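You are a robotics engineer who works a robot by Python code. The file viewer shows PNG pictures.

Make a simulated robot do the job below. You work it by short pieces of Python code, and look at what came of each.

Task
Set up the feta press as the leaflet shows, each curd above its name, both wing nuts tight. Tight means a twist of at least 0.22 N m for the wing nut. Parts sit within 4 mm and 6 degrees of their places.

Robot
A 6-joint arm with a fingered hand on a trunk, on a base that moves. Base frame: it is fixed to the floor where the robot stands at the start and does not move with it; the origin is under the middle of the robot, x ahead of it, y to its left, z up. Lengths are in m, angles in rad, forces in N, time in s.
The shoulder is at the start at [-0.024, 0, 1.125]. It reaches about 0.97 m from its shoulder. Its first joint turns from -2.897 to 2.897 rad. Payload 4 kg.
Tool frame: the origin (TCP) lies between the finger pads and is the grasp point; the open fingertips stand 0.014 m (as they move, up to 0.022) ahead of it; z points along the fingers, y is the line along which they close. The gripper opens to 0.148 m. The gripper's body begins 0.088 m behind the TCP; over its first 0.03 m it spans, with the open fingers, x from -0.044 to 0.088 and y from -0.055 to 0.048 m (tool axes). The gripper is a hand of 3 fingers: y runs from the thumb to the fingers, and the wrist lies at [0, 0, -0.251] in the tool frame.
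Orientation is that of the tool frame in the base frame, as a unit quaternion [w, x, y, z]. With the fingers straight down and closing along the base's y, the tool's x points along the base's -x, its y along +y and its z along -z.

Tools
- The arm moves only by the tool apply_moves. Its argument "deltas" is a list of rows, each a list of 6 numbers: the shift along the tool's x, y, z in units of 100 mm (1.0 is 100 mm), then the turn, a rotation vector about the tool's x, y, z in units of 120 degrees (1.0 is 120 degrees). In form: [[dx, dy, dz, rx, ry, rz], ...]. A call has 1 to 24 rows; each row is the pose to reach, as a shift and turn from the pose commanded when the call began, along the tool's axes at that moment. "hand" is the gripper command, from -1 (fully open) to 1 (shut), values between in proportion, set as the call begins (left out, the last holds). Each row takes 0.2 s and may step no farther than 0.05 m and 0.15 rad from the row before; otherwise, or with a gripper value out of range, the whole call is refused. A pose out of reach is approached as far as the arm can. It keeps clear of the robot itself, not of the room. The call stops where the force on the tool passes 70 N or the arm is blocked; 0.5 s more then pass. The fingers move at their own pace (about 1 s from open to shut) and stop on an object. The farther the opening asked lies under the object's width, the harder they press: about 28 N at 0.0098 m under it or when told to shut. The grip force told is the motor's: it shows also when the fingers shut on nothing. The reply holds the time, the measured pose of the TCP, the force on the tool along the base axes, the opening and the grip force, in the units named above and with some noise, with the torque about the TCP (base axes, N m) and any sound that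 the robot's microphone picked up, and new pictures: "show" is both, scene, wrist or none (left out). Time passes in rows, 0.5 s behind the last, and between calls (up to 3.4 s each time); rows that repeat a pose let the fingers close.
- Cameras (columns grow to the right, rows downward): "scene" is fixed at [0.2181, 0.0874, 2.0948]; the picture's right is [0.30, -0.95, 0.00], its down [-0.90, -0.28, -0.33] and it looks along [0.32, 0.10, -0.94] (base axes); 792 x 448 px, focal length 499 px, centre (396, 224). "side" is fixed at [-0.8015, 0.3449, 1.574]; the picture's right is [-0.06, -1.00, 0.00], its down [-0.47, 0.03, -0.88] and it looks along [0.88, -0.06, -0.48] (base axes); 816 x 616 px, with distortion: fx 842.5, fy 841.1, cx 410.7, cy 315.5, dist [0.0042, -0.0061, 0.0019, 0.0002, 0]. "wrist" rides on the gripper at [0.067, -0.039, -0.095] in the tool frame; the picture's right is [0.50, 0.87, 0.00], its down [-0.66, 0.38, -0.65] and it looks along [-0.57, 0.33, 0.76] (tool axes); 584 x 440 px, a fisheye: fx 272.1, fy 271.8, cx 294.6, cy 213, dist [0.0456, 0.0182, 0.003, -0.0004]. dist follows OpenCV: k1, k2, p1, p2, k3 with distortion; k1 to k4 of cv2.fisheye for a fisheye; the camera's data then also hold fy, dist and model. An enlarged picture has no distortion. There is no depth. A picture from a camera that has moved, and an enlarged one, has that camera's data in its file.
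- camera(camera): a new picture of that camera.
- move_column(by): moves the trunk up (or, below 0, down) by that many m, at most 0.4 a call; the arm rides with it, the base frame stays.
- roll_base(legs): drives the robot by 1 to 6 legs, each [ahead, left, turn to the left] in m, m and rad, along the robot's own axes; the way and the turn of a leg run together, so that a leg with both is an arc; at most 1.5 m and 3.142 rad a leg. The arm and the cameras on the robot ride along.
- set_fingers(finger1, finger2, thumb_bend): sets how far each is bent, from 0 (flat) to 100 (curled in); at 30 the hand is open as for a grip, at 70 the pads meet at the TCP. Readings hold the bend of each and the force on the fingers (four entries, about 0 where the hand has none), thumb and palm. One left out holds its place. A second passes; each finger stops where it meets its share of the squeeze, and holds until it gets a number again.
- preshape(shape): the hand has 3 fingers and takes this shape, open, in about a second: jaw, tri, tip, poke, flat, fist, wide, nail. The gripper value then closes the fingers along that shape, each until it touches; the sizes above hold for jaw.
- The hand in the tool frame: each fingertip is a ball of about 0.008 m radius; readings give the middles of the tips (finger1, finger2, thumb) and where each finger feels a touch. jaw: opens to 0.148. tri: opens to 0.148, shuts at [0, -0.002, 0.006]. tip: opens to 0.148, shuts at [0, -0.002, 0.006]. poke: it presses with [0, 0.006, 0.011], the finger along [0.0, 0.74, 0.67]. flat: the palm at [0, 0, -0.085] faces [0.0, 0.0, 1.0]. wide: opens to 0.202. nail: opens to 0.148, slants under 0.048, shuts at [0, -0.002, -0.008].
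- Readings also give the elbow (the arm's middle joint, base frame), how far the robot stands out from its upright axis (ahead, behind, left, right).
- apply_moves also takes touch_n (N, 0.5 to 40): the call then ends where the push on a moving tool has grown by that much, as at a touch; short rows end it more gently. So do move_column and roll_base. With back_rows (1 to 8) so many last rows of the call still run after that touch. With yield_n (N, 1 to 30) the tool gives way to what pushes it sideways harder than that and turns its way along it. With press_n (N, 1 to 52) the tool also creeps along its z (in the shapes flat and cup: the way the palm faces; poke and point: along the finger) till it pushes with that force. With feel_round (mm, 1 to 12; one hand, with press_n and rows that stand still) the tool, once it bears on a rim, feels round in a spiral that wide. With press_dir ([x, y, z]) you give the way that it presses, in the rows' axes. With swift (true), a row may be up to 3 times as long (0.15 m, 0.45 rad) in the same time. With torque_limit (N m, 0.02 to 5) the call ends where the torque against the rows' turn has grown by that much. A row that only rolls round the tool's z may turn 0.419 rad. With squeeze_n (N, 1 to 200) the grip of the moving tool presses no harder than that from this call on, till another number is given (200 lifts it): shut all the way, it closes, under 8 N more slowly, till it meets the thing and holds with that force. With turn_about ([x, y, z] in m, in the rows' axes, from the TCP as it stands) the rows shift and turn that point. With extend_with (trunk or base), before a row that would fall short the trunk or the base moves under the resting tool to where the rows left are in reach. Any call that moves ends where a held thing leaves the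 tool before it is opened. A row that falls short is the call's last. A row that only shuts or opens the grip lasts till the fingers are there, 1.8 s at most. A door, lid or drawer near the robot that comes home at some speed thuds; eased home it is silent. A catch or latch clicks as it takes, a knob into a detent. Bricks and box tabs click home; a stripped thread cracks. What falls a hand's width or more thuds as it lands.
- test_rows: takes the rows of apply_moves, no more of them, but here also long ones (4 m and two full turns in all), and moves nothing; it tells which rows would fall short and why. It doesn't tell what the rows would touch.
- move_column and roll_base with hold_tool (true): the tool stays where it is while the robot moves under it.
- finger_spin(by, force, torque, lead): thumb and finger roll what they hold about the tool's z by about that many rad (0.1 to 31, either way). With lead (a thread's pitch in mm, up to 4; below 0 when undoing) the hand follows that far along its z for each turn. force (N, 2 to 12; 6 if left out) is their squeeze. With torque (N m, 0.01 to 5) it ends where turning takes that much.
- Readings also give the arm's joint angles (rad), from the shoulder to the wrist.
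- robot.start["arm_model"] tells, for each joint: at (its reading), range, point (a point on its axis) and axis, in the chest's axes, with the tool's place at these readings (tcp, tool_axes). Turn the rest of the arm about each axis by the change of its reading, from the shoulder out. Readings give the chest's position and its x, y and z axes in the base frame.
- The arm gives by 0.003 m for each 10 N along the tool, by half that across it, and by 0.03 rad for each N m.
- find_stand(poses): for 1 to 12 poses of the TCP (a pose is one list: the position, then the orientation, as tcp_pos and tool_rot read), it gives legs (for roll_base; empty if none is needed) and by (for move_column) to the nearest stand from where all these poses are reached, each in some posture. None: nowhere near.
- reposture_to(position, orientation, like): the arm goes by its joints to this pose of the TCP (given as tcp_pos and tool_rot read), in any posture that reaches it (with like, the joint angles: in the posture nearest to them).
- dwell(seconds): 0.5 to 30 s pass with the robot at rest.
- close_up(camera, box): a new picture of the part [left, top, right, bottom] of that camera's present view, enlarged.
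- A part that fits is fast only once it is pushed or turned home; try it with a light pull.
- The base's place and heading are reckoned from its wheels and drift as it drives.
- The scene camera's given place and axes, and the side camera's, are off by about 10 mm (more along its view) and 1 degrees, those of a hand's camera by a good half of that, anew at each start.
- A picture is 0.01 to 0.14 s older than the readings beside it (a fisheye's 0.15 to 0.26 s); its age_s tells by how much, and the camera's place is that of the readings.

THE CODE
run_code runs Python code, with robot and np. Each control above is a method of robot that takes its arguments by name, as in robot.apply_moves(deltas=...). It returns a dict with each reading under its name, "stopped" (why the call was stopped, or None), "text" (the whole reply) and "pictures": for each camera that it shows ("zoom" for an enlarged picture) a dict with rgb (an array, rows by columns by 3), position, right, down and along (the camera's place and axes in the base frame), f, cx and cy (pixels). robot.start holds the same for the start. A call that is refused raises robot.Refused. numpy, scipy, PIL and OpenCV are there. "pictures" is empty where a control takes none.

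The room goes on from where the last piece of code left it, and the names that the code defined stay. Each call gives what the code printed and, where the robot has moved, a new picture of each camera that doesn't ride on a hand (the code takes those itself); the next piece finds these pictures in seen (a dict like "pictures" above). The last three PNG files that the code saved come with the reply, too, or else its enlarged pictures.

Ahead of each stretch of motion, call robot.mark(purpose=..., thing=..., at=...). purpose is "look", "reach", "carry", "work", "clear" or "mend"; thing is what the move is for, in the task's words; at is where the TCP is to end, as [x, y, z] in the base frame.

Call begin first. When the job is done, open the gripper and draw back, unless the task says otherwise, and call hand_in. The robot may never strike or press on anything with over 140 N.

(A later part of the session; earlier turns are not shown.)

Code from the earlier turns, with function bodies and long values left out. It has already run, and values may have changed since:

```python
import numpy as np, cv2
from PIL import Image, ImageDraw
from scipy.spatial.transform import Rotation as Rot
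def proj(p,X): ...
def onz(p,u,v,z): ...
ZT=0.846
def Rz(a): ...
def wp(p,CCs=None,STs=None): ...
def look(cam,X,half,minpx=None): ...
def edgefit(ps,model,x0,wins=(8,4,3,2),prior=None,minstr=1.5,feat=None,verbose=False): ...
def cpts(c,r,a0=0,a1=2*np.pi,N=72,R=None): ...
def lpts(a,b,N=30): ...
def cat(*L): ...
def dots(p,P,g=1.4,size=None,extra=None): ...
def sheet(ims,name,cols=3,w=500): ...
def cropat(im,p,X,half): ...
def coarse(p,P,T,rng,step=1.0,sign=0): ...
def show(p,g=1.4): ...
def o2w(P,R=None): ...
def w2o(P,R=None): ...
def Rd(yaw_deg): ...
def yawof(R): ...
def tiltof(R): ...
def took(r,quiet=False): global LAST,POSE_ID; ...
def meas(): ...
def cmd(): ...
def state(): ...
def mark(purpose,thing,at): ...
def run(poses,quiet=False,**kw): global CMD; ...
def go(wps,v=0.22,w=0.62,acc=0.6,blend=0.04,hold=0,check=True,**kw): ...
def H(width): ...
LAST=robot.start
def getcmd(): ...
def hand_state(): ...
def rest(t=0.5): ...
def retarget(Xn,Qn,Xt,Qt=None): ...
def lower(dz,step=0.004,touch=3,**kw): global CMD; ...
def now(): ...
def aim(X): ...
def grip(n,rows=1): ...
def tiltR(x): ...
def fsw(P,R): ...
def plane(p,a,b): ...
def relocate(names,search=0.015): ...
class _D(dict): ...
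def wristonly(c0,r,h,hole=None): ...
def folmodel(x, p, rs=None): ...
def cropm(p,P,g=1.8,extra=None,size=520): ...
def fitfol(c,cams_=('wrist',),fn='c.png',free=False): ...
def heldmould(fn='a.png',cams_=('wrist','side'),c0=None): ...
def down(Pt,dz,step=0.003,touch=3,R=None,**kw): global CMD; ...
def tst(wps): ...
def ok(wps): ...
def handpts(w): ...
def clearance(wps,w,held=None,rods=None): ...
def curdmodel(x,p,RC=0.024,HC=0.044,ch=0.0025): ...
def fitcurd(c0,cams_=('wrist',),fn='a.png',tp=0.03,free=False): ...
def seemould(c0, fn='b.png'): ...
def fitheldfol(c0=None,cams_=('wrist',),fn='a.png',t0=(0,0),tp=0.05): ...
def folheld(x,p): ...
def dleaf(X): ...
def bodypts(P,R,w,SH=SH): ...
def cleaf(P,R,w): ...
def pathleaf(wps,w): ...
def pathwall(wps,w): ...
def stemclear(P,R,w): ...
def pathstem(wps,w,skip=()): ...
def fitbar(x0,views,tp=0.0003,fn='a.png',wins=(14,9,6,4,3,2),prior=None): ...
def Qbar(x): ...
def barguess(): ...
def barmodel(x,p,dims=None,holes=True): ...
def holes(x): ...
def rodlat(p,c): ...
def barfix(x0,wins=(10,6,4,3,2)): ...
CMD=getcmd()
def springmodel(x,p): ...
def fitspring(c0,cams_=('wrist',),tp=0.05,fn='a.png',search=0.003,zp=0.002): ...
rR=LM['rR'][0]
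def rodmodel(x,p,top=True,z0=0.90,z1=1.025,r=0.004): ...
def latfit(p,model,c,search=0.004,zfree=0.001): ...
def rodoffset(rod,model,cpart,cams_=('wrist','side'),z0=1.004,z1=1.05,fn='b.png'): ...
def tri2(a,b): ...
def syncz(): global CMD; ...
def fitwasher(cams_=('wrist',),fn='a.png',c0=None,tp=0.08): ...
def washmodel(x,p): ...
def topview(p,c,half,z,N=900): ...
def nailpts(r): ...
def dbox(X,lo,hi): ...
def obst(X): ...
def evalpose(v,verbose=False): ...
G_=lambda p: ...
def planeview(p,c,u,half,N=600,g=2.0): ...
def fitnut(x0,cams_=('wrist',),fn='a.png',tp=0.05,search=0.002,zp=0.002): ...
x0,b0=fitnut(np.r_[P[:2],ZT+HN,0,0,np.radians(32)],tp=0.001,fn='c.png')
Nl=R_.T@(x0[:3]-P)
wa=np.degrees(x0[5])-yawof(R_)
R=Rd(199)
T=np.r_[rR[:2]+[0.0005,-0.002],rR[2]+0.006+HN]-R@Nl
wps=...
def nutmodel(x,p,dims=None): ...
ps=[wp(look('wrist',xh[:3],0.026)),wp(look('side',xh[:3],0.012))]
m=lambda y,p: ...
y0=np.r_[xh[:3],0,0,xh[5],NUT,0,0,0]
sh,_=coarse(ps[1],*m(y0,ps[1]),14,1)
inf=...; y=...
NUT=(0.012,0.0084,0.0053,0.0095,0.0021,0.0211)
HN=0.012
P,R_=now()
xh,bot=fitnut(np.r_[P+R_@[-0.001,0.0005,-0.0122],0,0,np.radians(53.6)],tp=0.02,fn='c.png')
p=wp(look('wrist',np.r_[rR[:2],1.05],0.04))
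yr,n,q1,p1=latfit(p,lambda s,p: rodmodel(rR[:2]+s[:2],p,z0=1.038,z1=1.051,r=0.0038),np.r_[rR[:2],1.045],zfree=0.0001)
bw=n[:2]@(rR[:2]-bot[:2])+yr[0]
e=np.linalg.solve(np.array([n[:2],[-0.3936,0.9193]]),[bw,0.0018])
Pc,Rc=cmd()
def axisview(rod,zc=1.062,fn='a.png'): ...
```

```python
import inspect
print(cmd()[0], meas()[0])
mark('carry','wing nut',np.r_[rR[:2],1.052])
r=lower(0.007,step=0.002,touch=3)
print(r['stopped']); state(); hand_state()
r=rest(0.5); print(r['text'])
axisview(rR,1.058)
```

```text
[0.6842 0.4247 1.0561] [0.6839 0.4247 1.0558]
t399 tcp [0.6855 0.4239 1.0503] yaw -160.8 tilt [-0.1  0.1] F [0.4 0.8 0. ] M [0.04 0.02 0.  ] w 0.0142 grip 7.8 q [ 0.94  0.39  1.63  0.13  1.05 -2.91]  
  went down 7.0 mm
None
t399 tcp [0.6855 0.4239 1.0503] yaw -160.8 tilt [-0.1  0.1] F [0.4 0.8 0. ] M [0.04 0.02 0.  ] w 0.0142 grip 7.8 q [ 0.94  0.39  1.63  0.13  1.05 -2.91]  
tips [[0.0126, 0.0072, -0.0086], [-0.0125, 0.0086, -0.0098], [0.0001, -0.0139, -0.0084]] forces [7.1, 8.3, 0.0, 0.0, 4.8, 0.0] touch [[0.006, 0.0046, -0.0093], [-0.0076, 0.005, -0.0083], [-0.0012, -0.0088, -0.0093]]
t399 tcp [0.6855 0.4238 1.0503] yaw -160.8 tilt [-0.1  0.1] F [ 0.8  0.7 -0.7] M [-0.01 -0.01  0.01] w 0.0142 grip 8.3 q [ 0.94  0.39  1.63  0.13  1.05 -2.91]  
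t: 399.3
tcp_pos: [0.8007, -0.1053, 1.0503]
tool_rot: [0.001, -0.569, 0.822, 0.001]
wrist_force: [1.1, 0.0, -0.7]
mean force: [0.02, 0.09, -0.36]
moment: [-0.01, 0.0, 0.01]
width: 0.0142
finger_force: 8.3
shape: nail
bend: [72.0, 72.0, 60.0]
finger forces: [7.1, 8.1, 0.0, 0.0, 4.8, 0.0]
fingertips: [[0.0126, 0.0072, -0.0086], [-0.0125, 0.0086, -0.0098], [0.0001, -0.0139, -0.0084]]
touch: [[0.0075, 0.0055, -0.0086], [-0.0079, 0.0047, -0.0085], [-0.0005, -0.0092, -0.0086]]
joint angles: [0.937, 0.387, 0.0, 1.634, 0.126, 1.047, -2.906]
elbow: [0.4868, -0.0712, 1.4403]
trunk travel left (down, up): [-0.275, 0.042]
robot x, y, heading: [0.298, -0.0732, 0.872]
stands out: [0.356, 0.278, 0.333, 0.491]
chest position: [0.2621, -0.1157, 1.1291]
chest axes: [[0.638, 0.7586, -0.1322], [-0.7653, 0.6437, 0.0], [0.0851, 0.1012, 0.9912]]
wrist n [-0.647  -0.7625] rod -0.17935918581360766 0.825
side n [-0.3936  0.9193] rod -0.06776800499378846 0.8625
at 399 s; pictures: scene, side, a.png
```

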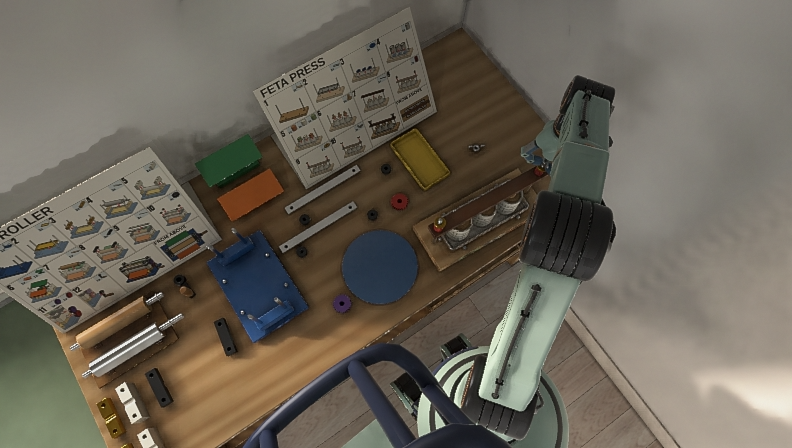

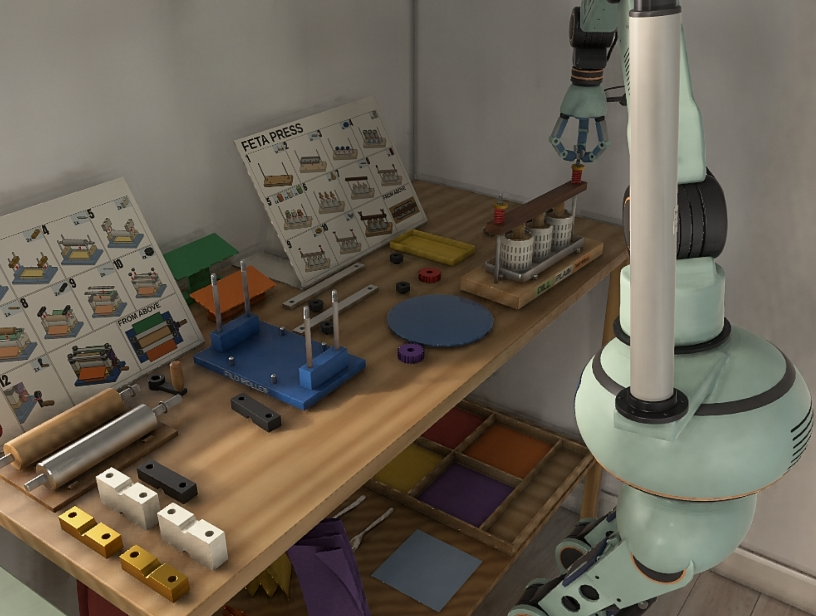

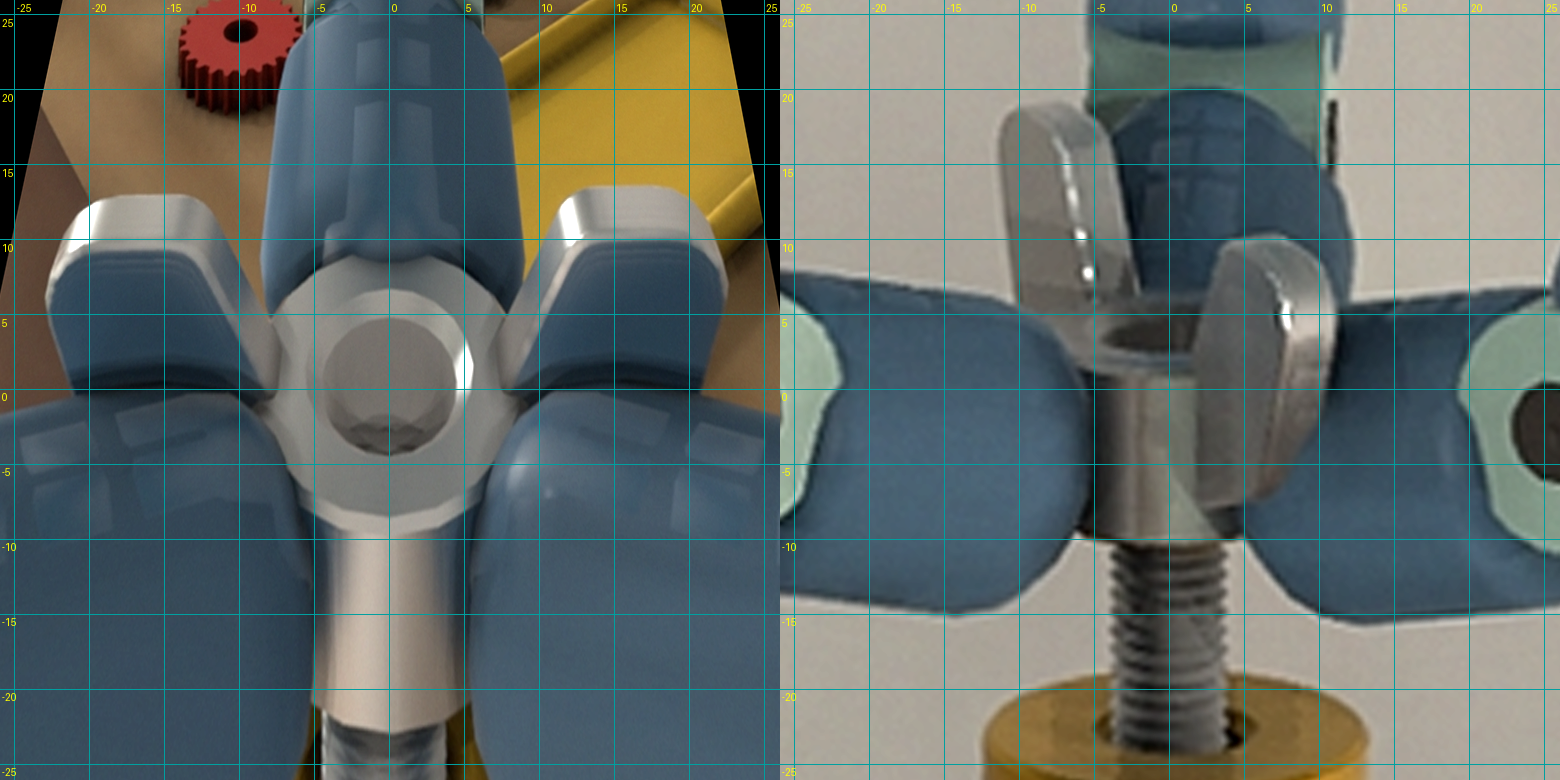

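```python
mark('carry','wing nut',np.r_[rR[:2],1.046])
r=lower(0.008,step=0.002,touch=3)
print(r['stopped']); hand_state()
r=rest(0.5); print(r['mean force'], cmd()[0], meas()[0])
axisview(rR,1.054)
```

```text
t400 tcp [0.6842 0.4233 1.0413] yaw -160.8 tilt [-0.1  0.1] F [ 0.2 -0.2  0. ] M [0.   0.   0.03] w 0.0146 grip 8.2 q [ 0.93  0.4   1.65  0.13  1.03 -2.91]  
  went down 8.0 mm
None
tips [[0.0126, 0.0072, -0.0086], [-0.0129, 0.0072, -0.0095], [-0.0003, -0.015, -0.0091]] forces [8.1, 8.3, 0.0, 0.0, 4.4, 0.1] touch [[0.0072, 0.0047, -0.0091], [-0.008, 0.0046, -0.0082], [-0.0012, -0.0089, -0.0083]]
t401 tcp [0.6842 0.4233 1.0413] yaw -160.8 tilt [-0.1  0.1] F [ 1.  -0.4 -0.3] M [-0.02  0.02  0.01] w 0.0146 grip 7.8 q [ 0.93  0.4   1.65  0.13  1.03 -2.91]  
[-0.49, -0.66, 0.05] [0.6842 0.4247 1.0411] [0.6842 0.4233 1.0413]
wrist n [-0.6522 -0.7581] rod 0.41931945895176226 0.4
side n [-0.3936  0.9193] rod 2.082263425381849 0.85
at 401 s; pictures: scene, side, a.png
```

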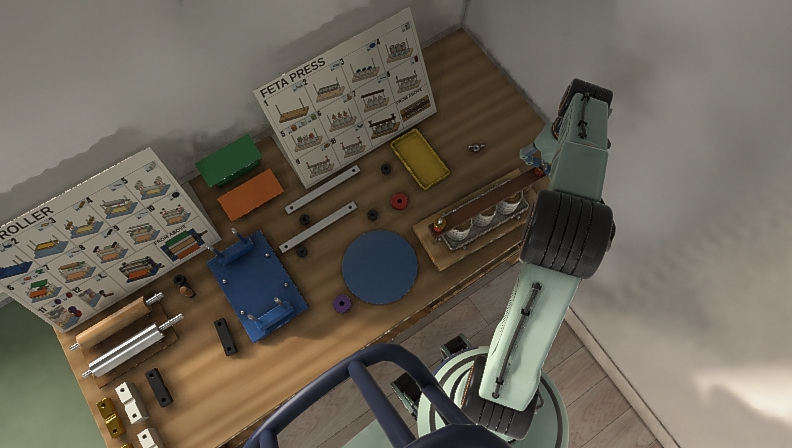

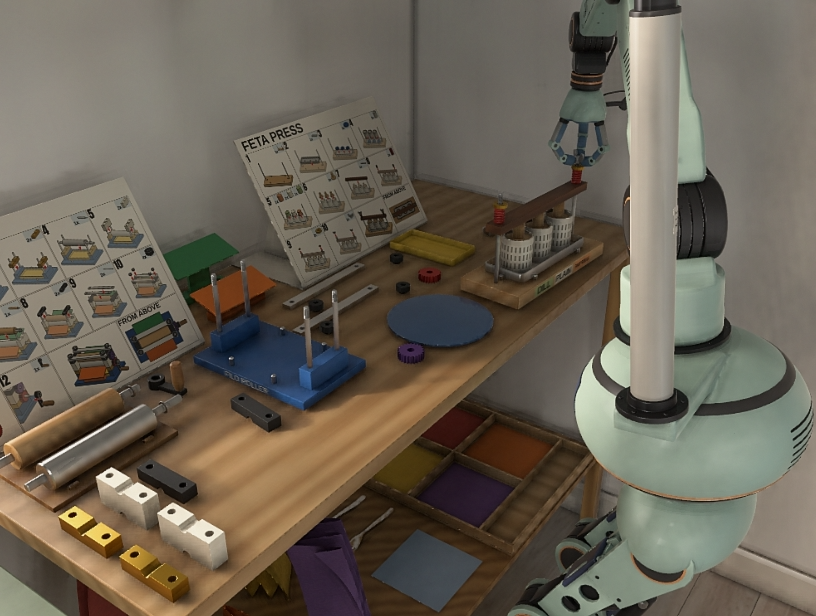

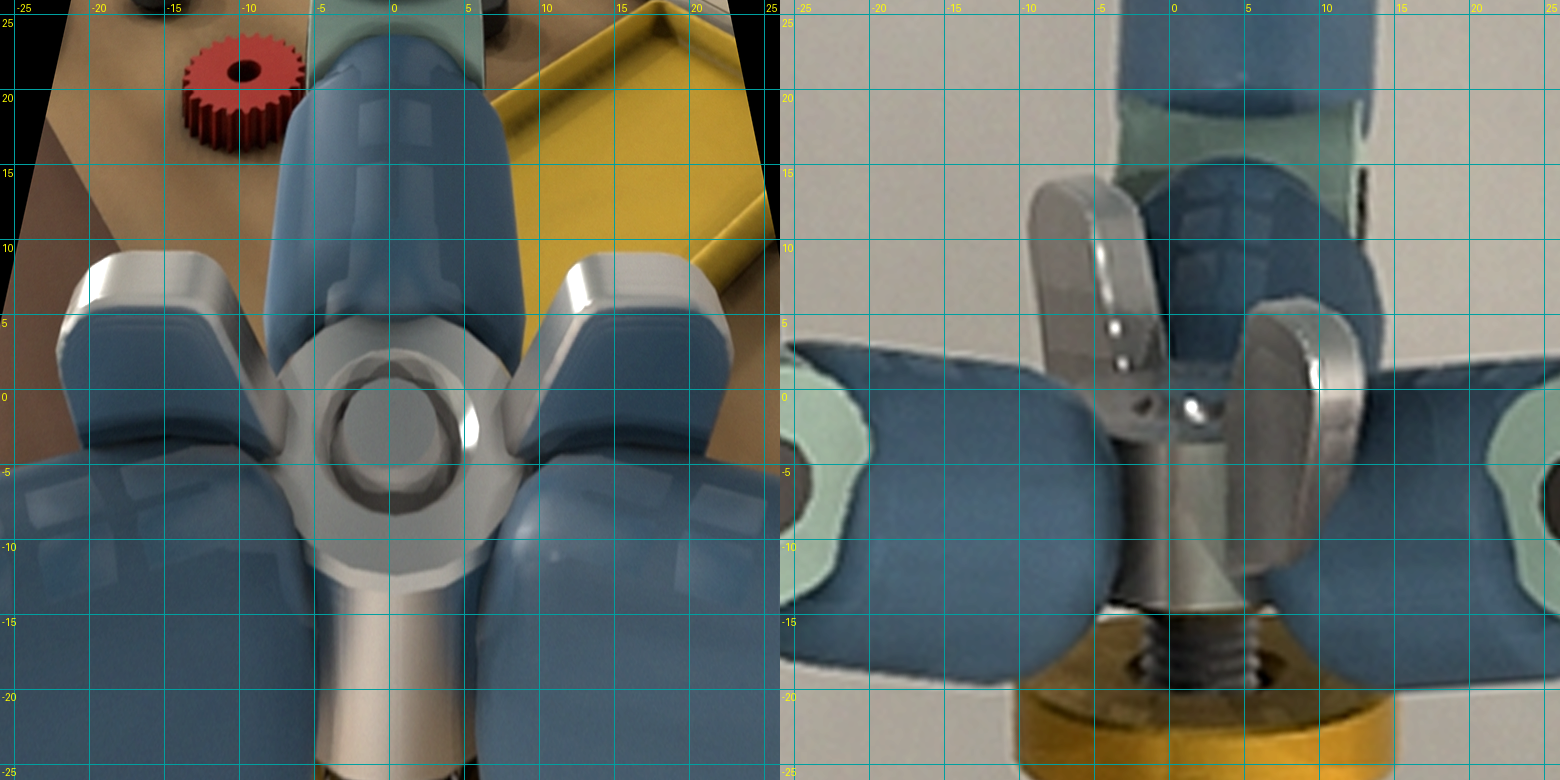

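```python
mark('carry','wing nut',np.r_[rR[:2],1.038])
r=lower(0.007,step=0.0015,touch=3)
print(r['stopped']); hand_state()
r=rest(0.5); print(r['text'], cmd()[0], meas()[0])
def axisview2(rod,zc=1.05,fn='a.png',half=0.026):
    ims=[]
    for cm in ('wrist','side'):
        p=wp(look(cm,np.r_[rod[:2],zc],0.026 if cm=='wrist' else 0.012))
        d=np.r_[rod[:2],zc]-p['position']; n=np.array([-d[1],d[0],0]); n/=np.linalg.norm(n)
        ims.append(planeview(p,np.r_[rod[:2],zc],-n,half,780,1.7))
    sheet(ims,fn,2,780)
axisview2(rR,1.048)
```

```text
t402 tcp [0.6859 0.4232 1.038 ] yaw -160.8 tilt [-0.1  0.1] F [ 0.2 -1.2  0.9] M [-0.02 -0.01 -0.02] w 0.0151 grip 8.1 q [ 0.94  0.4   1.65  0.13  1.02 -2.91] STOP: stopped in row 4: the force on the tool changed by as much as was asked; the commanded pose now lies on the row's line, as far along as the tool got 
  went down 1.9 mm
stopped in row 4: the force on the tool changed by as much as was asked; the commanded pose now lies on the row's line, as far along as the tool got
tips [[0.0126, 0.0072, -0.0086], [-0.0129, 0.0072, -0.0095], [-0.0003, -0.015, -0.0091]] forces [8.3, 8.5, 0.1, 0.1, 4.5, 0.0] touch [[0.0068, 0.0047, -0.0094], [-0.0082, 0.0054, -0.0082], [-0.001, -0.0088, -0.0088]]
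t403 tcp [0.6857 0.4233 1.0381] yaw -160.8 tilt [-0.1  0.1] F [ 1.7 -2.1  0.5] M [-0.02  0.05 -0.02] w 0.0153 grip 8.1 q [ 0.93  0.4   1.65  0.13  1.02 -2.91]  
t: 402.7
tcp_pos: [0.8005, -0.1058, 1.0381]
tool_rot: [0.001, -0.569, 0.822, 0.001]
wrist_force: [-0.1, -2.7, 0.5]
mean force: [0.04, -1.58, 0.14]
moment: [0.02, 0.05, -0.02]
width: 0.0153
finger_force: 8.1
shape: nail
bend: [72.0, 72.0, 59.0]
finger forces: [7.8, 7.0, 0.0, 0.0, 5.6, 0.1]
fingertips: [[0.0126, 0.0072, -0.0086], [-0.0129, 0.0072, -0.0095], [-0.0003, -0.015, -0.0091]]
touch: [[0.0076, 0.0054, -0.0085], [-0.0078, 0.0038, -0.0089], [-0.0003, -0.0104, -0.0088]]
joint angles: [0.934, 0.396, 0.0, 1.651, 0.127, 1.019, -2.906]
elbow: [0.4882, -0.0697, 1.4374]
trunk travel left (down, up): [-0.275, 0.042]
robot x, y, heading: [0.298, -0.0733, 0.872]
stands out: [0.356, 0.278, 0.333, 0.49]
chest position: [0.2621, -0.116, 1.1291]
chest axes: [[0.6381, 0.7586, -0.132], [-0.7652, 0.6437, 0.0002], [0.0851, 0.1009, 0.9912]] [0.6842 0.4247 1.0392] [0.6857 0.4233 1.0381]
at 403 s; pictures: scene, side, a.png
```

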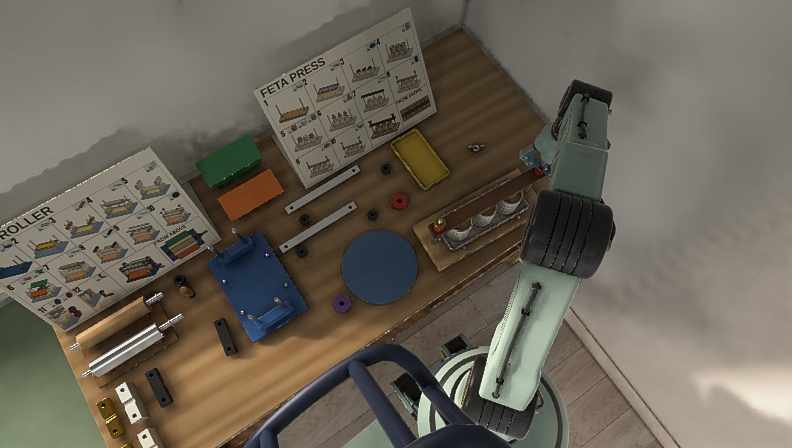

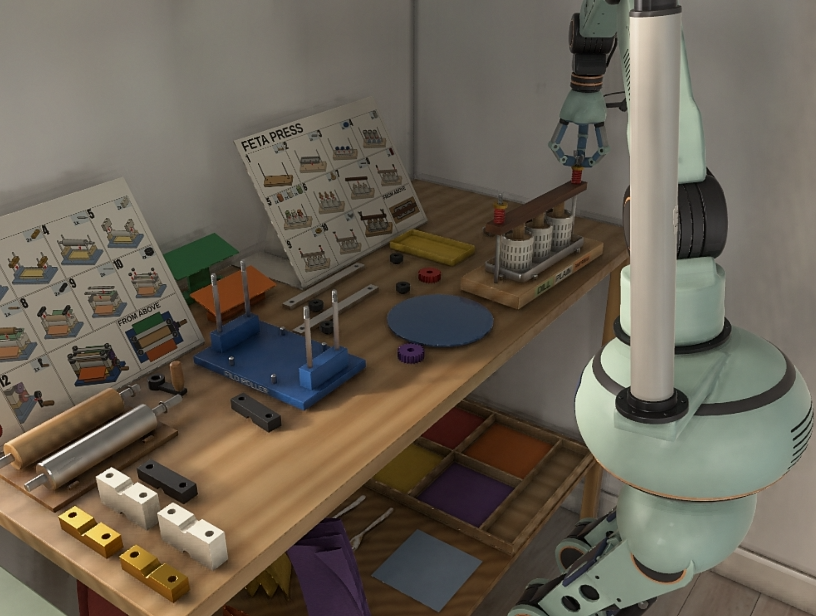

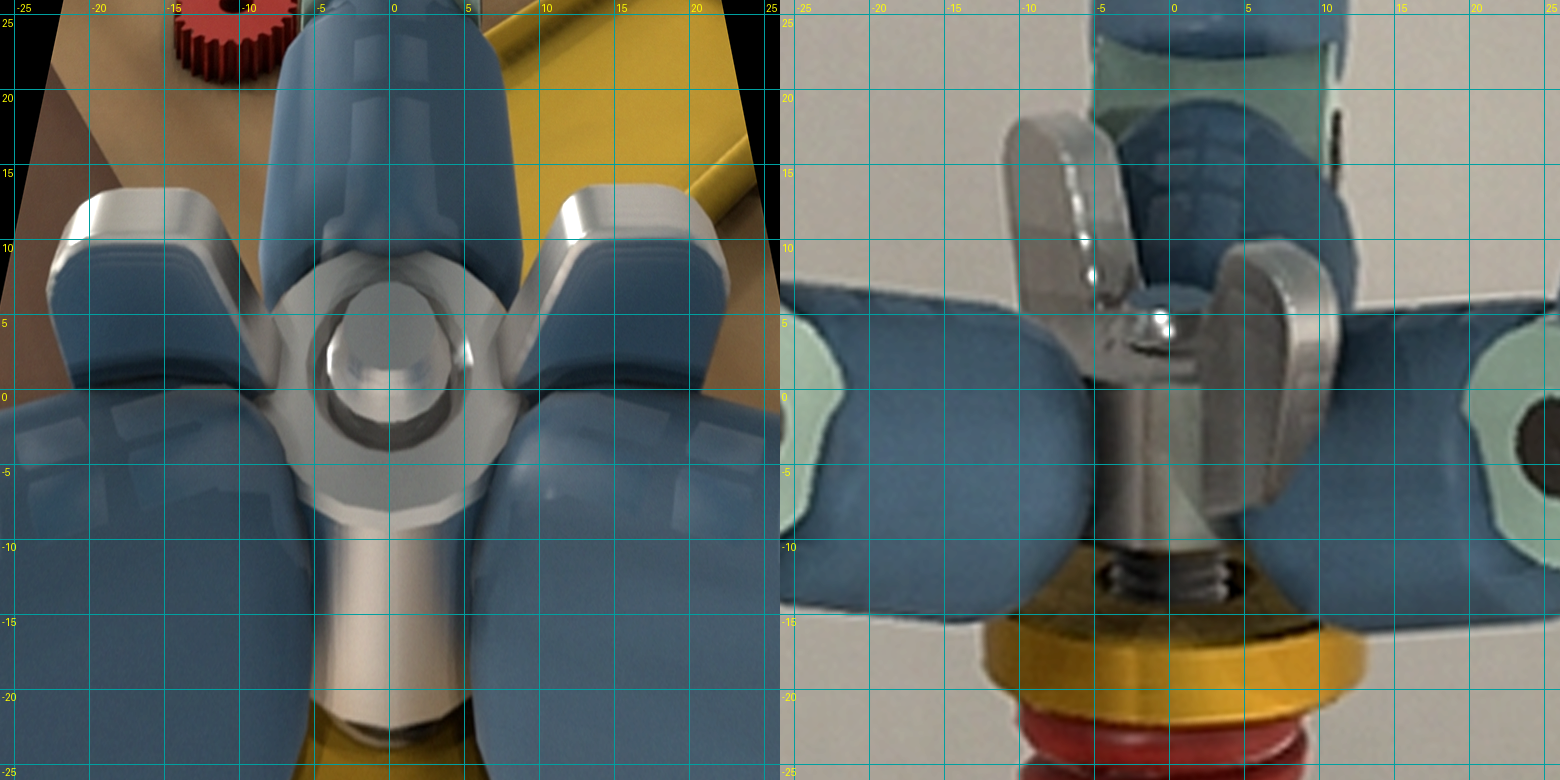

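```python
U=2*np.pi/3
def roll(ang,step=0.41,lead=0.0,**kw):
    """pure roll about the tool's z (+ = clockwise from above)"""
    global CMD
    N=int(np.ceil(abs(ang)/step)); Pc,Rc=cmd(); q0=LAST['joint angles'][-1]
    rows=[[0,0,float(lead*ang*(i+1)/N/(2*np.pi)/0.1),0,0,float(ang*(i+1)/N/U)] for i in range(N)]
    r=robot.apply_moves(deltas=rows,**kw); took(r)
    CMD=w2o(Pc,Rc@Rot.from_rotvec([0,0,ang]).as_matrix())
    g=o2w(*getcmd()); CMD=w2o(np.r_[Pc[:2],g[0][2]],Rd(yawof(g[1])))
    print('  turned %.0f deg, sank %.1f mm'%(np.degrees(LAST['joint angles'][-1]-q0),(Pc[2]-cmd()[0][2])*1e3), r['stopped'], r.get('sound'))
    return r
print(robot.test_rows(deltas=[[0,0,0,0,0,float(0.41*(i+1)/U)] for i in range(14)])['text'])
print(yawof(cmd()[1]), tiltof(cmd()[1]), o2w(*getcmd()), yawof(o2w(*getcmd())[1]))
```

```text
every row is in reach
fingertips at the last pose, as now bent (base frame): [[0.796, -0.117, 1.048], [0.792, -0.093, 1.048], [0.816, -0.102, 1.048]]
-161.0 [0. 0.] (array([0.685 , 0.4247, 1.0392]), array([[ 0.3257, -0.9455, -0.0004],
       [-0.9455, -0.3257,  0.0001],
       [-0.0003,  0.0004, -1.    ]])) -160.9899268606205
at 403 s; pictures: scene, side
```

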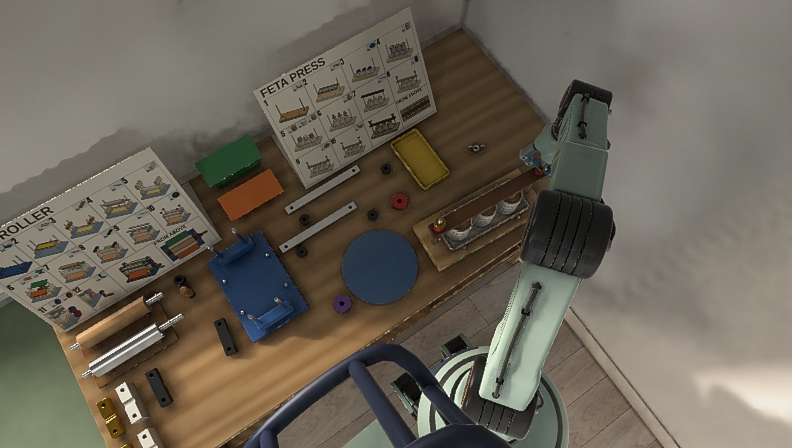

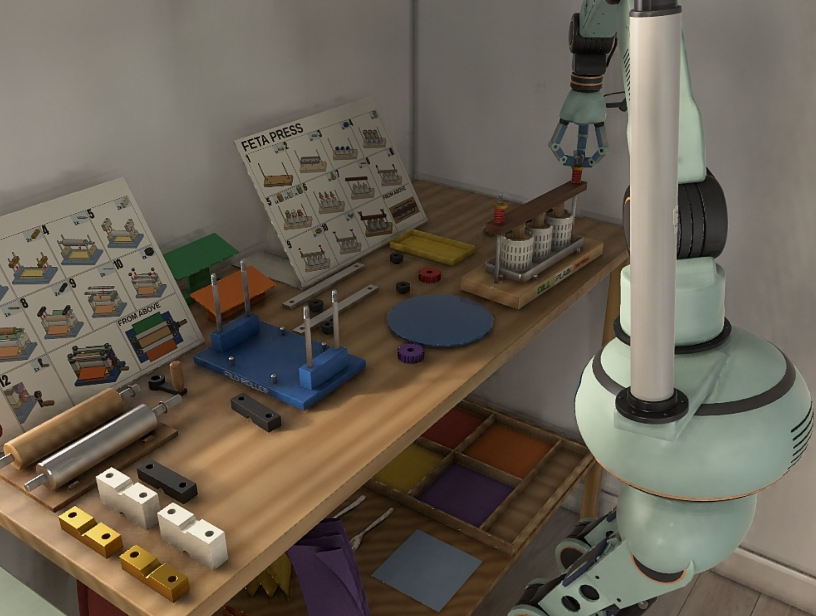

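```python
mark('work','wing nut',np.r_[rR[:2],1.037])
r=roll(5.74,press_n=3,torque_limit=0.15)
print(r['text'])
r=rest(0.5); print(r['mean force'], cmd()[0], meas()[0])
axisview2(rR,1.048)
```

```text
t406 tcp [0.6846 0.4247 1.0372] yaw -130.1 tilt [0. 0.] F [ 1.8 -0.9  2.1] M [-0.02 -0.01 -0.01] w 0.0155 grip 8.6 q [0.93 0.4  1.65 0.13 1.01 2.84]  
  turned 329 deg, sank 2.7 mm None None
t: 406.2
tcp_pos: [0.8006, -0.104, 1.0372]
tool_rot: [0.0, 0.767, -0.642, 0.0]
wrist_force: [0.8, -1.8, 2.1]
moment: [-0.02, 0.0, -0.01]
width: 0.0155
finger_force: 8.6
shape: nail
bend: [72.0, 72.0, 59.0]
finger forces: [9.0, 7.4, 0.0, 0.0, 4.7, 0.0]
fingertips: [[0.0126, 0.0072, -0.0086], [-0.0129, 0.0072, -0.0095], [-0.0003, -0.015, -0.0091]]
touch: [[0.0078, 0.0058, -0.0084], [-0.0093, 0.0044, -0.0096], [0.0002, -0.0091, -0.0091]]
joint angles: [0.932, 0.4, 0.0, 1.651, 0.126, 1.014, 2.841]
elbow: [0.4875, -0.0696, 1.4383]
joints allow a turn about the tool's z of: [0.175, -5.76]
trunk travel left (down, up): [-0.275, 0.042]
robot x, y, heading: [0.298, -0.0732, 0.872]
stands out: [0.359, 0.278, 0.333, 0.513]
chest position: [0.262, -0.116, 1.1291]
chest axes: [[0.6381, 0.7586, -0.132], [-0.7652, 0.6437, 0.0001], [0.0851, 0.1009, 0.9913]]
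t407 tcp [0.6844 0.4247 1.0372] yaw -130.1 tilt [0. 0.] F [ 2.1 -0.8  1.8] M [-0.01  0.02  0.05] w 0.0155 grip 8.1 q [0.93 0.4  1.65 0.13 1.02 2.84]  
[0.65, -1.99, 2.94] [0.6842 0.4247 1.0365] [0.6844 0.4247 1.0372]
at 407 s; pictures: scene, side, a.png
```

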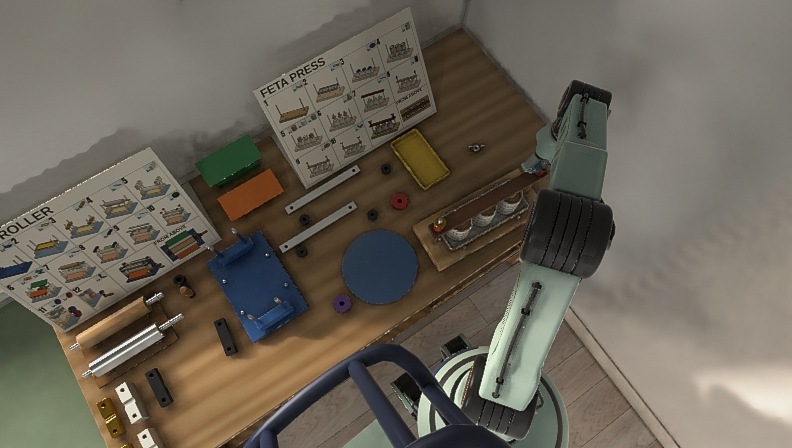

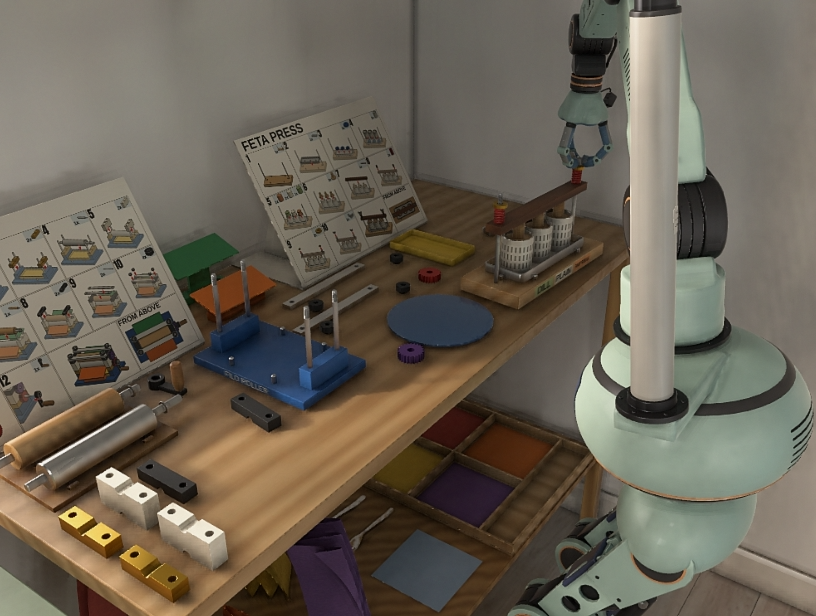

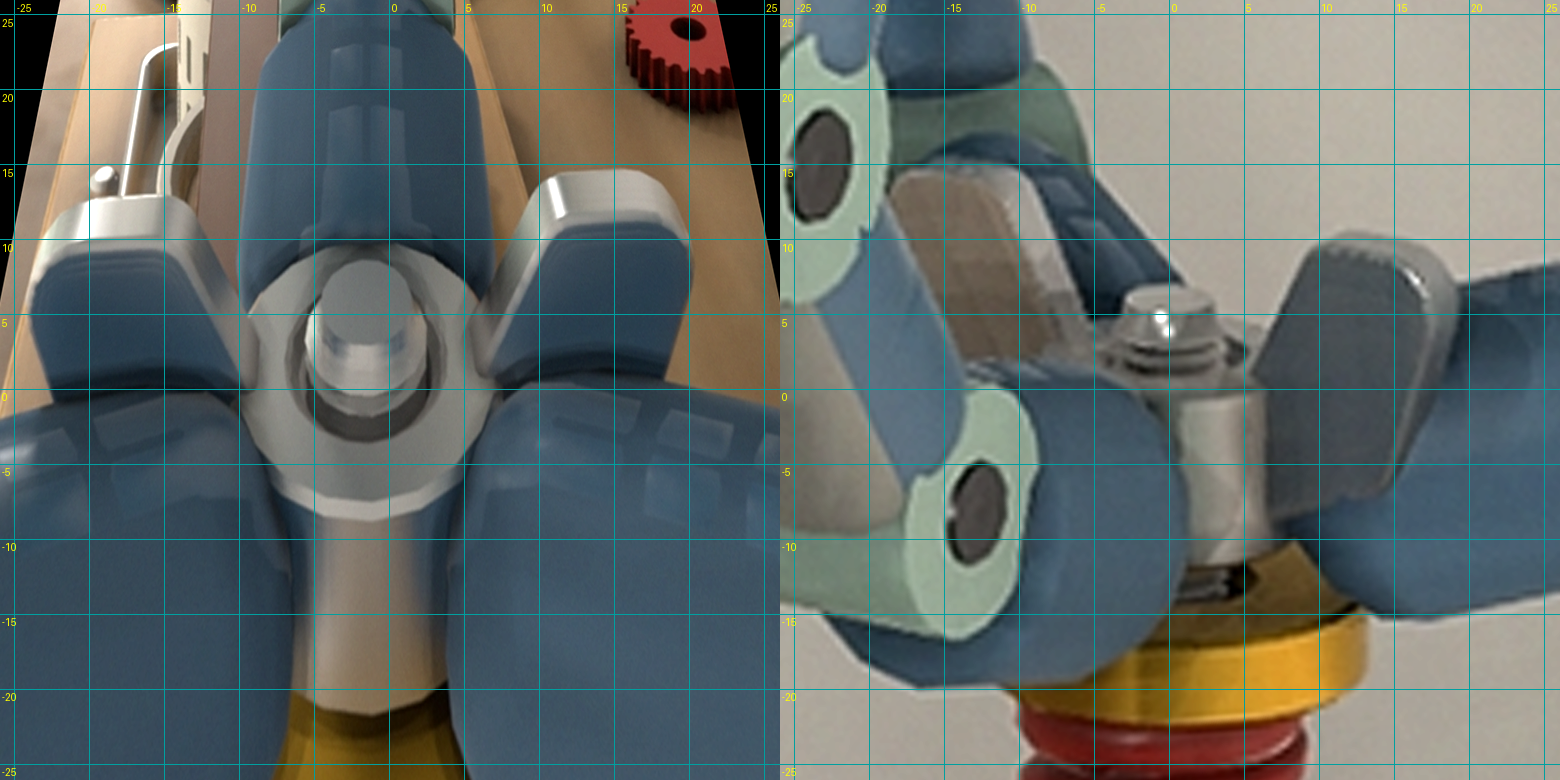

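```python
def rows_roll(ang,step,a0=0.0,dz=0.0):
    N=int(np.ceil(abs(ang)/step-1e-9)); return [[0,0,float(dz/0.1),0,0,float((a0+ang*(i+1)/N)/U)] for i in range(N)]
def after(r,Pc):
    global CMD
    took(r); g=o2w(*getcmd()); CMD=w2o(np.r_[Pc[:2],g[0][2]],Rd(yawof(g[1])))
    if 'sound' in r or 'hear' in r['text']: print('SOUND',r.get('sound'),r['text'])
def windback(ang,z,width=0.045):
    Pc,Rc=cmd(); dz=Pc[2]-z
    rows=[[0.]*6]+rows_roll(-0.14,0.14,0,dz)+rows_roll(-(ang-0.14),0.41,-0.14,dz)
    r=robot.apply_moves(deltas=rows,hand=H(width)); after(r,Pc); return r
def stroke(ang,sq=10,step=0.41,press=3,tl=0.15):
    Pc,Rc=cmd(); q0=LAST['joint angles'][-1]
    rows=[[0.]*6]+rows_roll(ang,step)
    r=robot.apply_moves(deltas=rows,hand=1,squeeze_n=sq,press_n=press,torque_limit=tl); after(r,Pc)
    print('  turned %.0f deg, cmd sank %.1f mm'%(np.degrees(LAST['joint angles'][-1]-q0),(Pc[2]-cmd()[0][2])*1e3), r['stopped']); hand_state(); return r
print(H(0.045))
mark('work','wing nut',np.r_[rR[:2],1.037])
r=windback(np.radians(300),1.0375); hand_state()
axisview2(rR,1.048)
```

```text
0.3918918918918919
t411 tcp [0.6837 0.4248 1.036 ] yaw 170.3 tilt [0.2 0. ] F [-0.2 -0.3  0.1] M [ 0.01 -0.02 -0.02] w 0.0473 grip 0.0 q [ 0.93  0.4   1.66  0.12  1.01 -2.4 ]  
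tips [[0.0251, 0.0145, -0.0077], [-0.0257, 0.0152, -0.0078], [-0.0003, -0.0307, -0.0076]] forces [0.0, 0.1, 0.0, 0.0, 0.1, 0.1] touch None
at 411 s; pictures: scene, side, a.png
```

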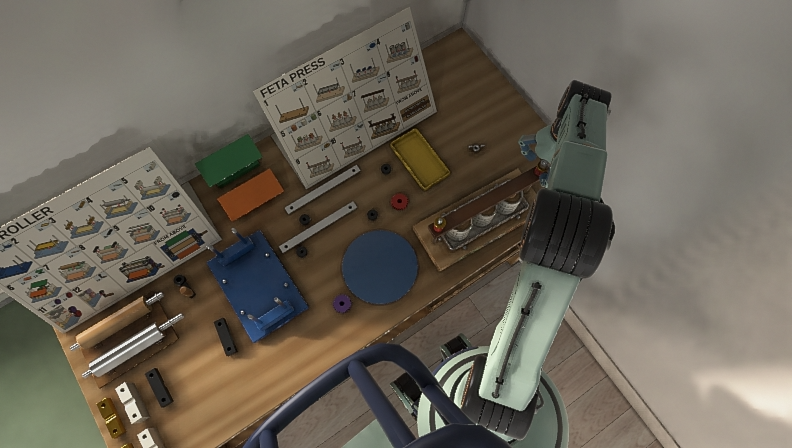

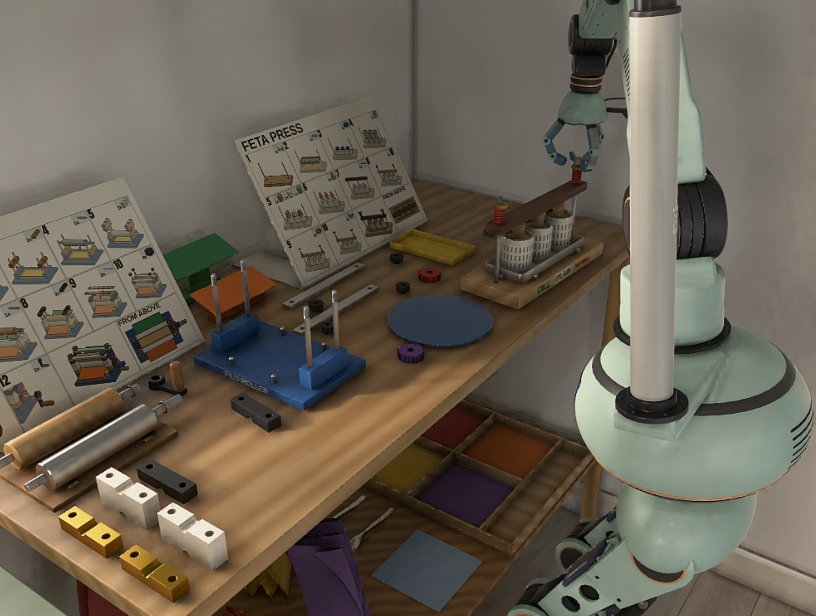

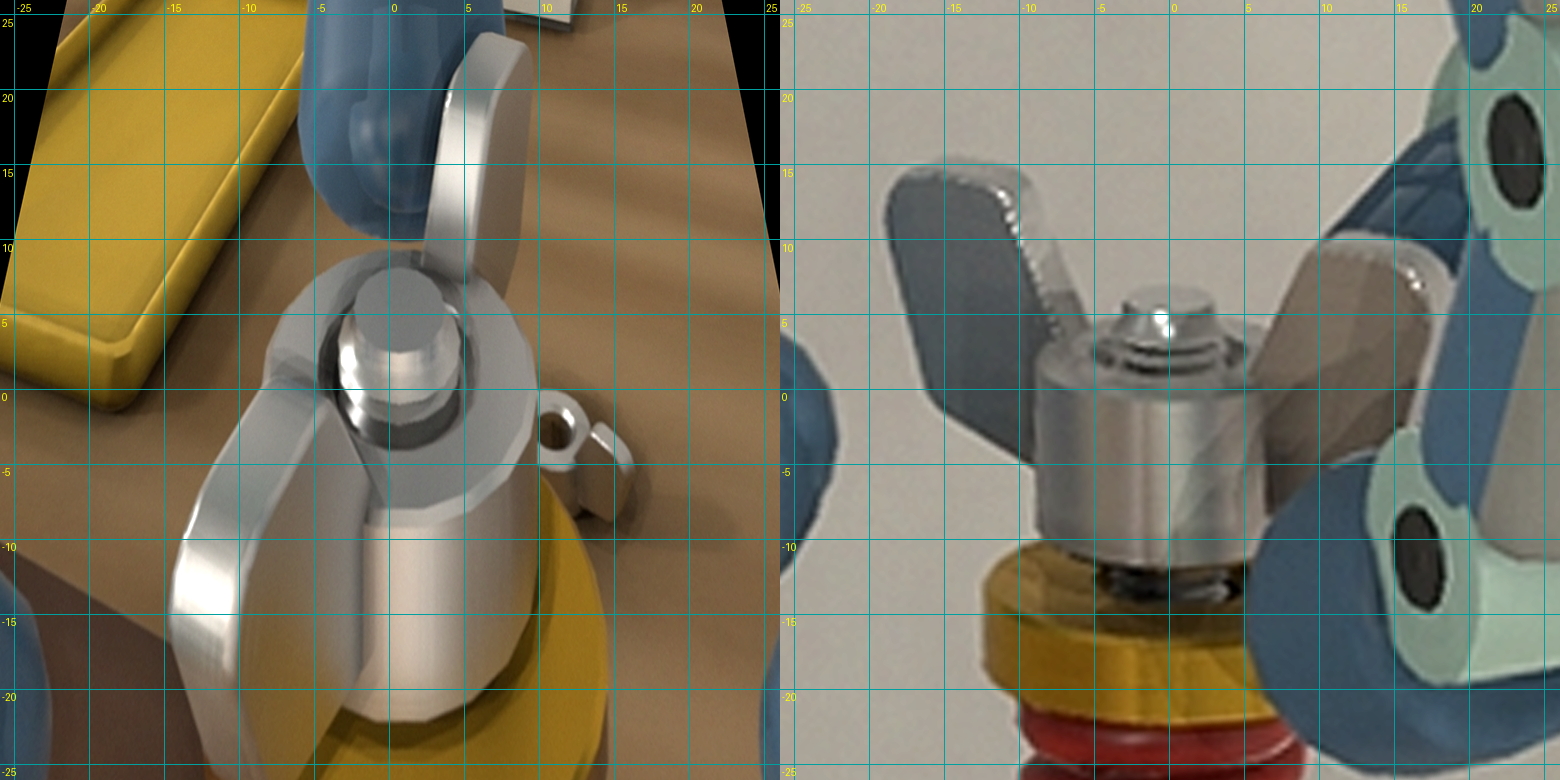

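```python
r=stroke(np.radians(300))
print(r['text'])
axisview2(rR,1.048)
```

```text
t416 tcp [0.6836 0.4245 1.0348] yaw -130.0 tilt [-0.2 -0.1] F [-3.3  0.5  2.4] M [-0.03 -0.03  0.04] w 0.0145 grip 10.1 q [0.93 0.4  1.66 0.13 1.01 2.84]  
  turned 300 deg, cmd sank 4.1 mm None
tips [[0.012, 0.007, -0.0095], [-0.0111, 0.0071, -0.0089], [-0.0003, -0.0147, -0.0086]] forces [6.7, 13.8, 0.0, 0.0, 9.5, 0.1] touch [[0.0083, 0.0037, -0.009], [-0.0078, 0.0041, -0.0074], [0.0003, -0.0106, -0.0081]]
t: 416.3
tcp_pos: [0.7997, -0.1035, 1.0348]
tool_rot: [0.001, 0.767, -0.641, -0.002]
wrist_force: [-2.2, 2.5, 2.4]
moment: [-0.04, 0.0, 0.04]
width: 0.0145
finger_force: 10.1
shape: nail
bend: [72.0, 72.0, 59.0]
finger forces: [6.7, 13.8, 0.0, 0.0, 9.5, 0.1]
fingertips: [[0.012, 0.007, -0.0095], [-0.0111, 0.0071, -0.0089], [-0.0003, -0.0147, -0.0086]]
touch: [[0.0083, 0.0037, -0.009], [-0.0078, 0.0041, -0.0074], [0.0003, -0.0106, -0.0081]]
joint angles: [0.932, 0.403, 0.0, 1.656, 0.126, 1.011, 2.841]
elbow: [0.4927, -0.0696, 1.4375]
joints allow a turn about the tool's z of: [0.175, -5.76]
trunk travel left (down, up): [-0.275, 0.042]
robot x, y, heading: [0.298, -0.0732, 0.872]
stands out: [0.359, 0.278, 0.334, 0.512]
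chest position: [0.2616, -0.1153, 1.1291]
chest axes: [[0.638, 0.7586, -0.1322], [-0.7654, 0.6436, -0.0005], [0.0847, 0.1015, 0.9912]]
at 416 s; pictures: scene, side, a.png
```

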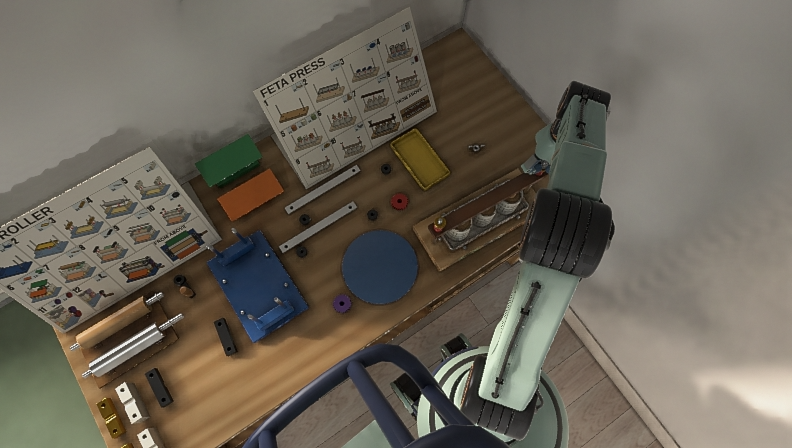

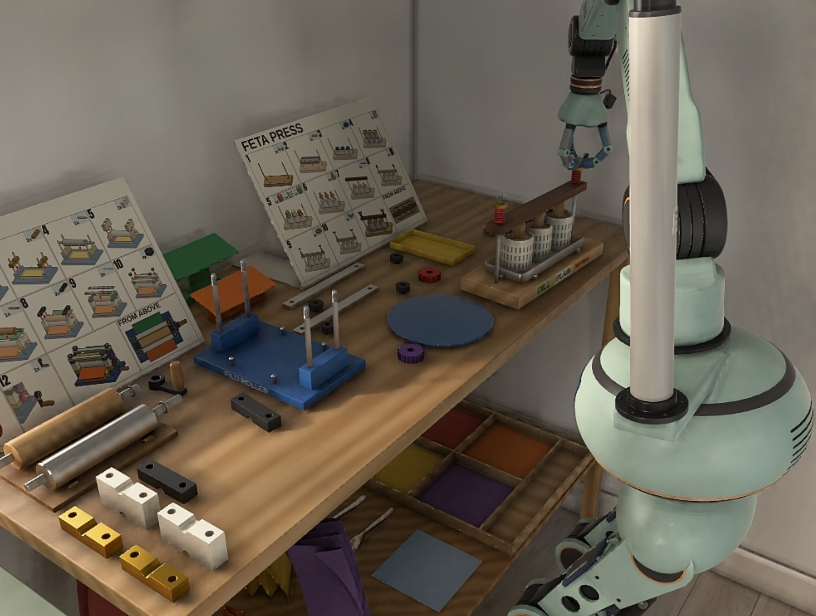

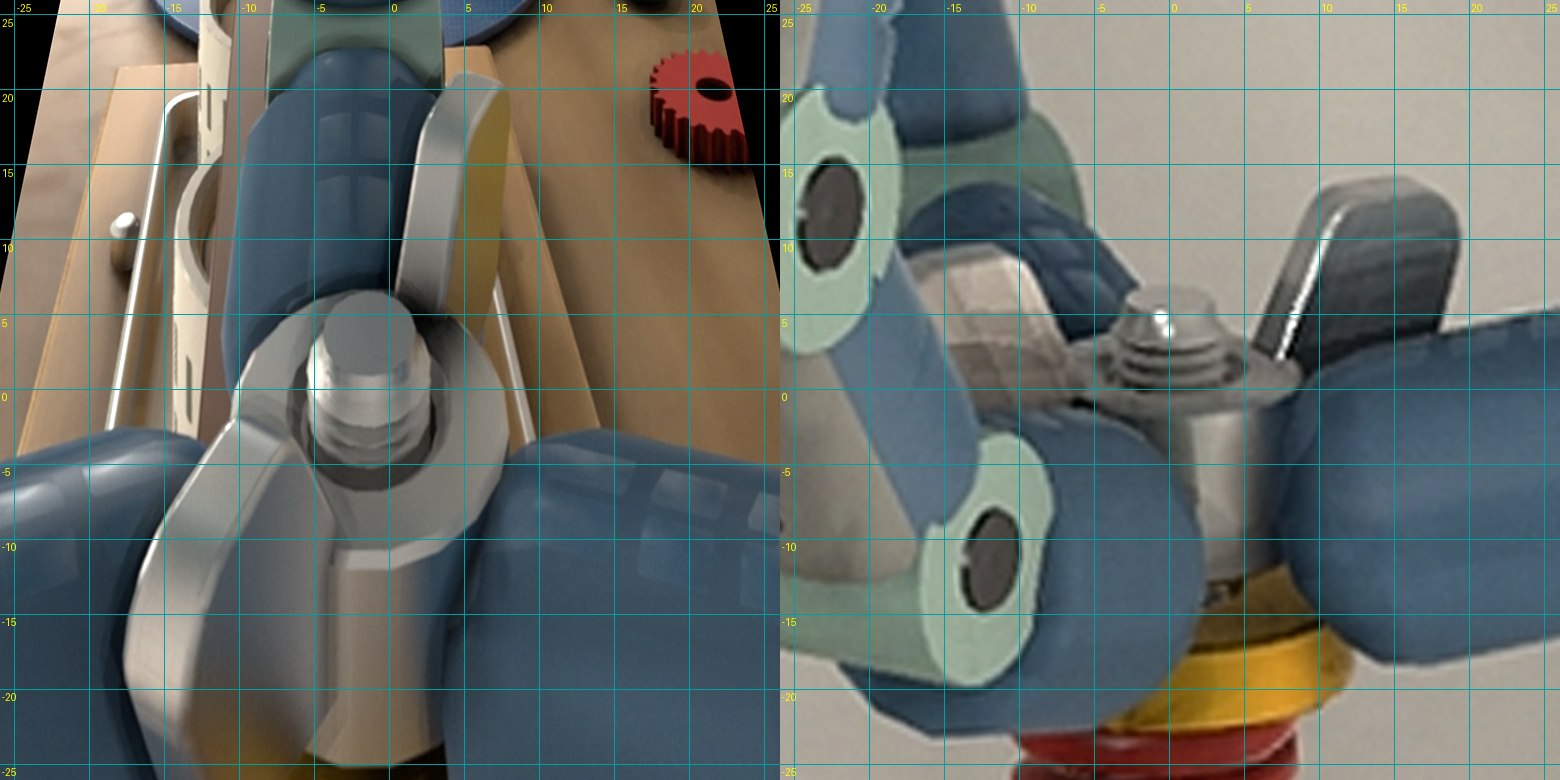

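```python
def sideview(rod,zc=1.042,half=0.02,px=780):
    p=wp(look('side',np.r_[rod[:2],zc],0.012))
    d=np.r_[rod[:2],zc]-p['position']; n=np.array([-d[1],d[0],0]); n/=np.linalg.norm(n)
    return planeview(p,np.r_[rod[:2],zc],-n,half,px,1.7)
r=windback(np.radians(300),1.0365); i1=sideview(rR)
r=stroke(np.radians(300)); i2=sideview(rR)
sheet([i1,i2],'a.png',2,780)
```

```text
t421 tcp [0.6838 0.4241 1.0372] yaw 170.3 tilt [0. 0.] F [ 0.3 -0.  -0.6] M [0. 0. 0.] w 0.0475 grip 0.0 q [ 0.93  0.4   1.66  0.13  1.01 -2.4 ]  
t426 tcp [0.6841 0.426  1.035 ] yaw -130.0 tilt [-0.1  0.3] F [-1.   1.7  2.3] M [-0.04 -0.05  0.03] w 0.0141 grip 10.1 q [0.93 0.4  1.66 0.13 1.   2.84]  
  turned 300 deg, cmd sank 3.2 mm None
tips [[0.0134, 0.0056, -0.009], [-0.0133, 0.0074, -0.0082], [0.0003, -0.0133, -0.0094]] forces [12.2, 6.2, 0.1, 0.1, 12.7, 0.1] touch [[0.0091, 0.004, -0.0073], [-0.0086, 0.0048, -0.0095], [0.0024, -0.0091, -0.0083]]
at 426 s; pictures: scene, side, a.png
```

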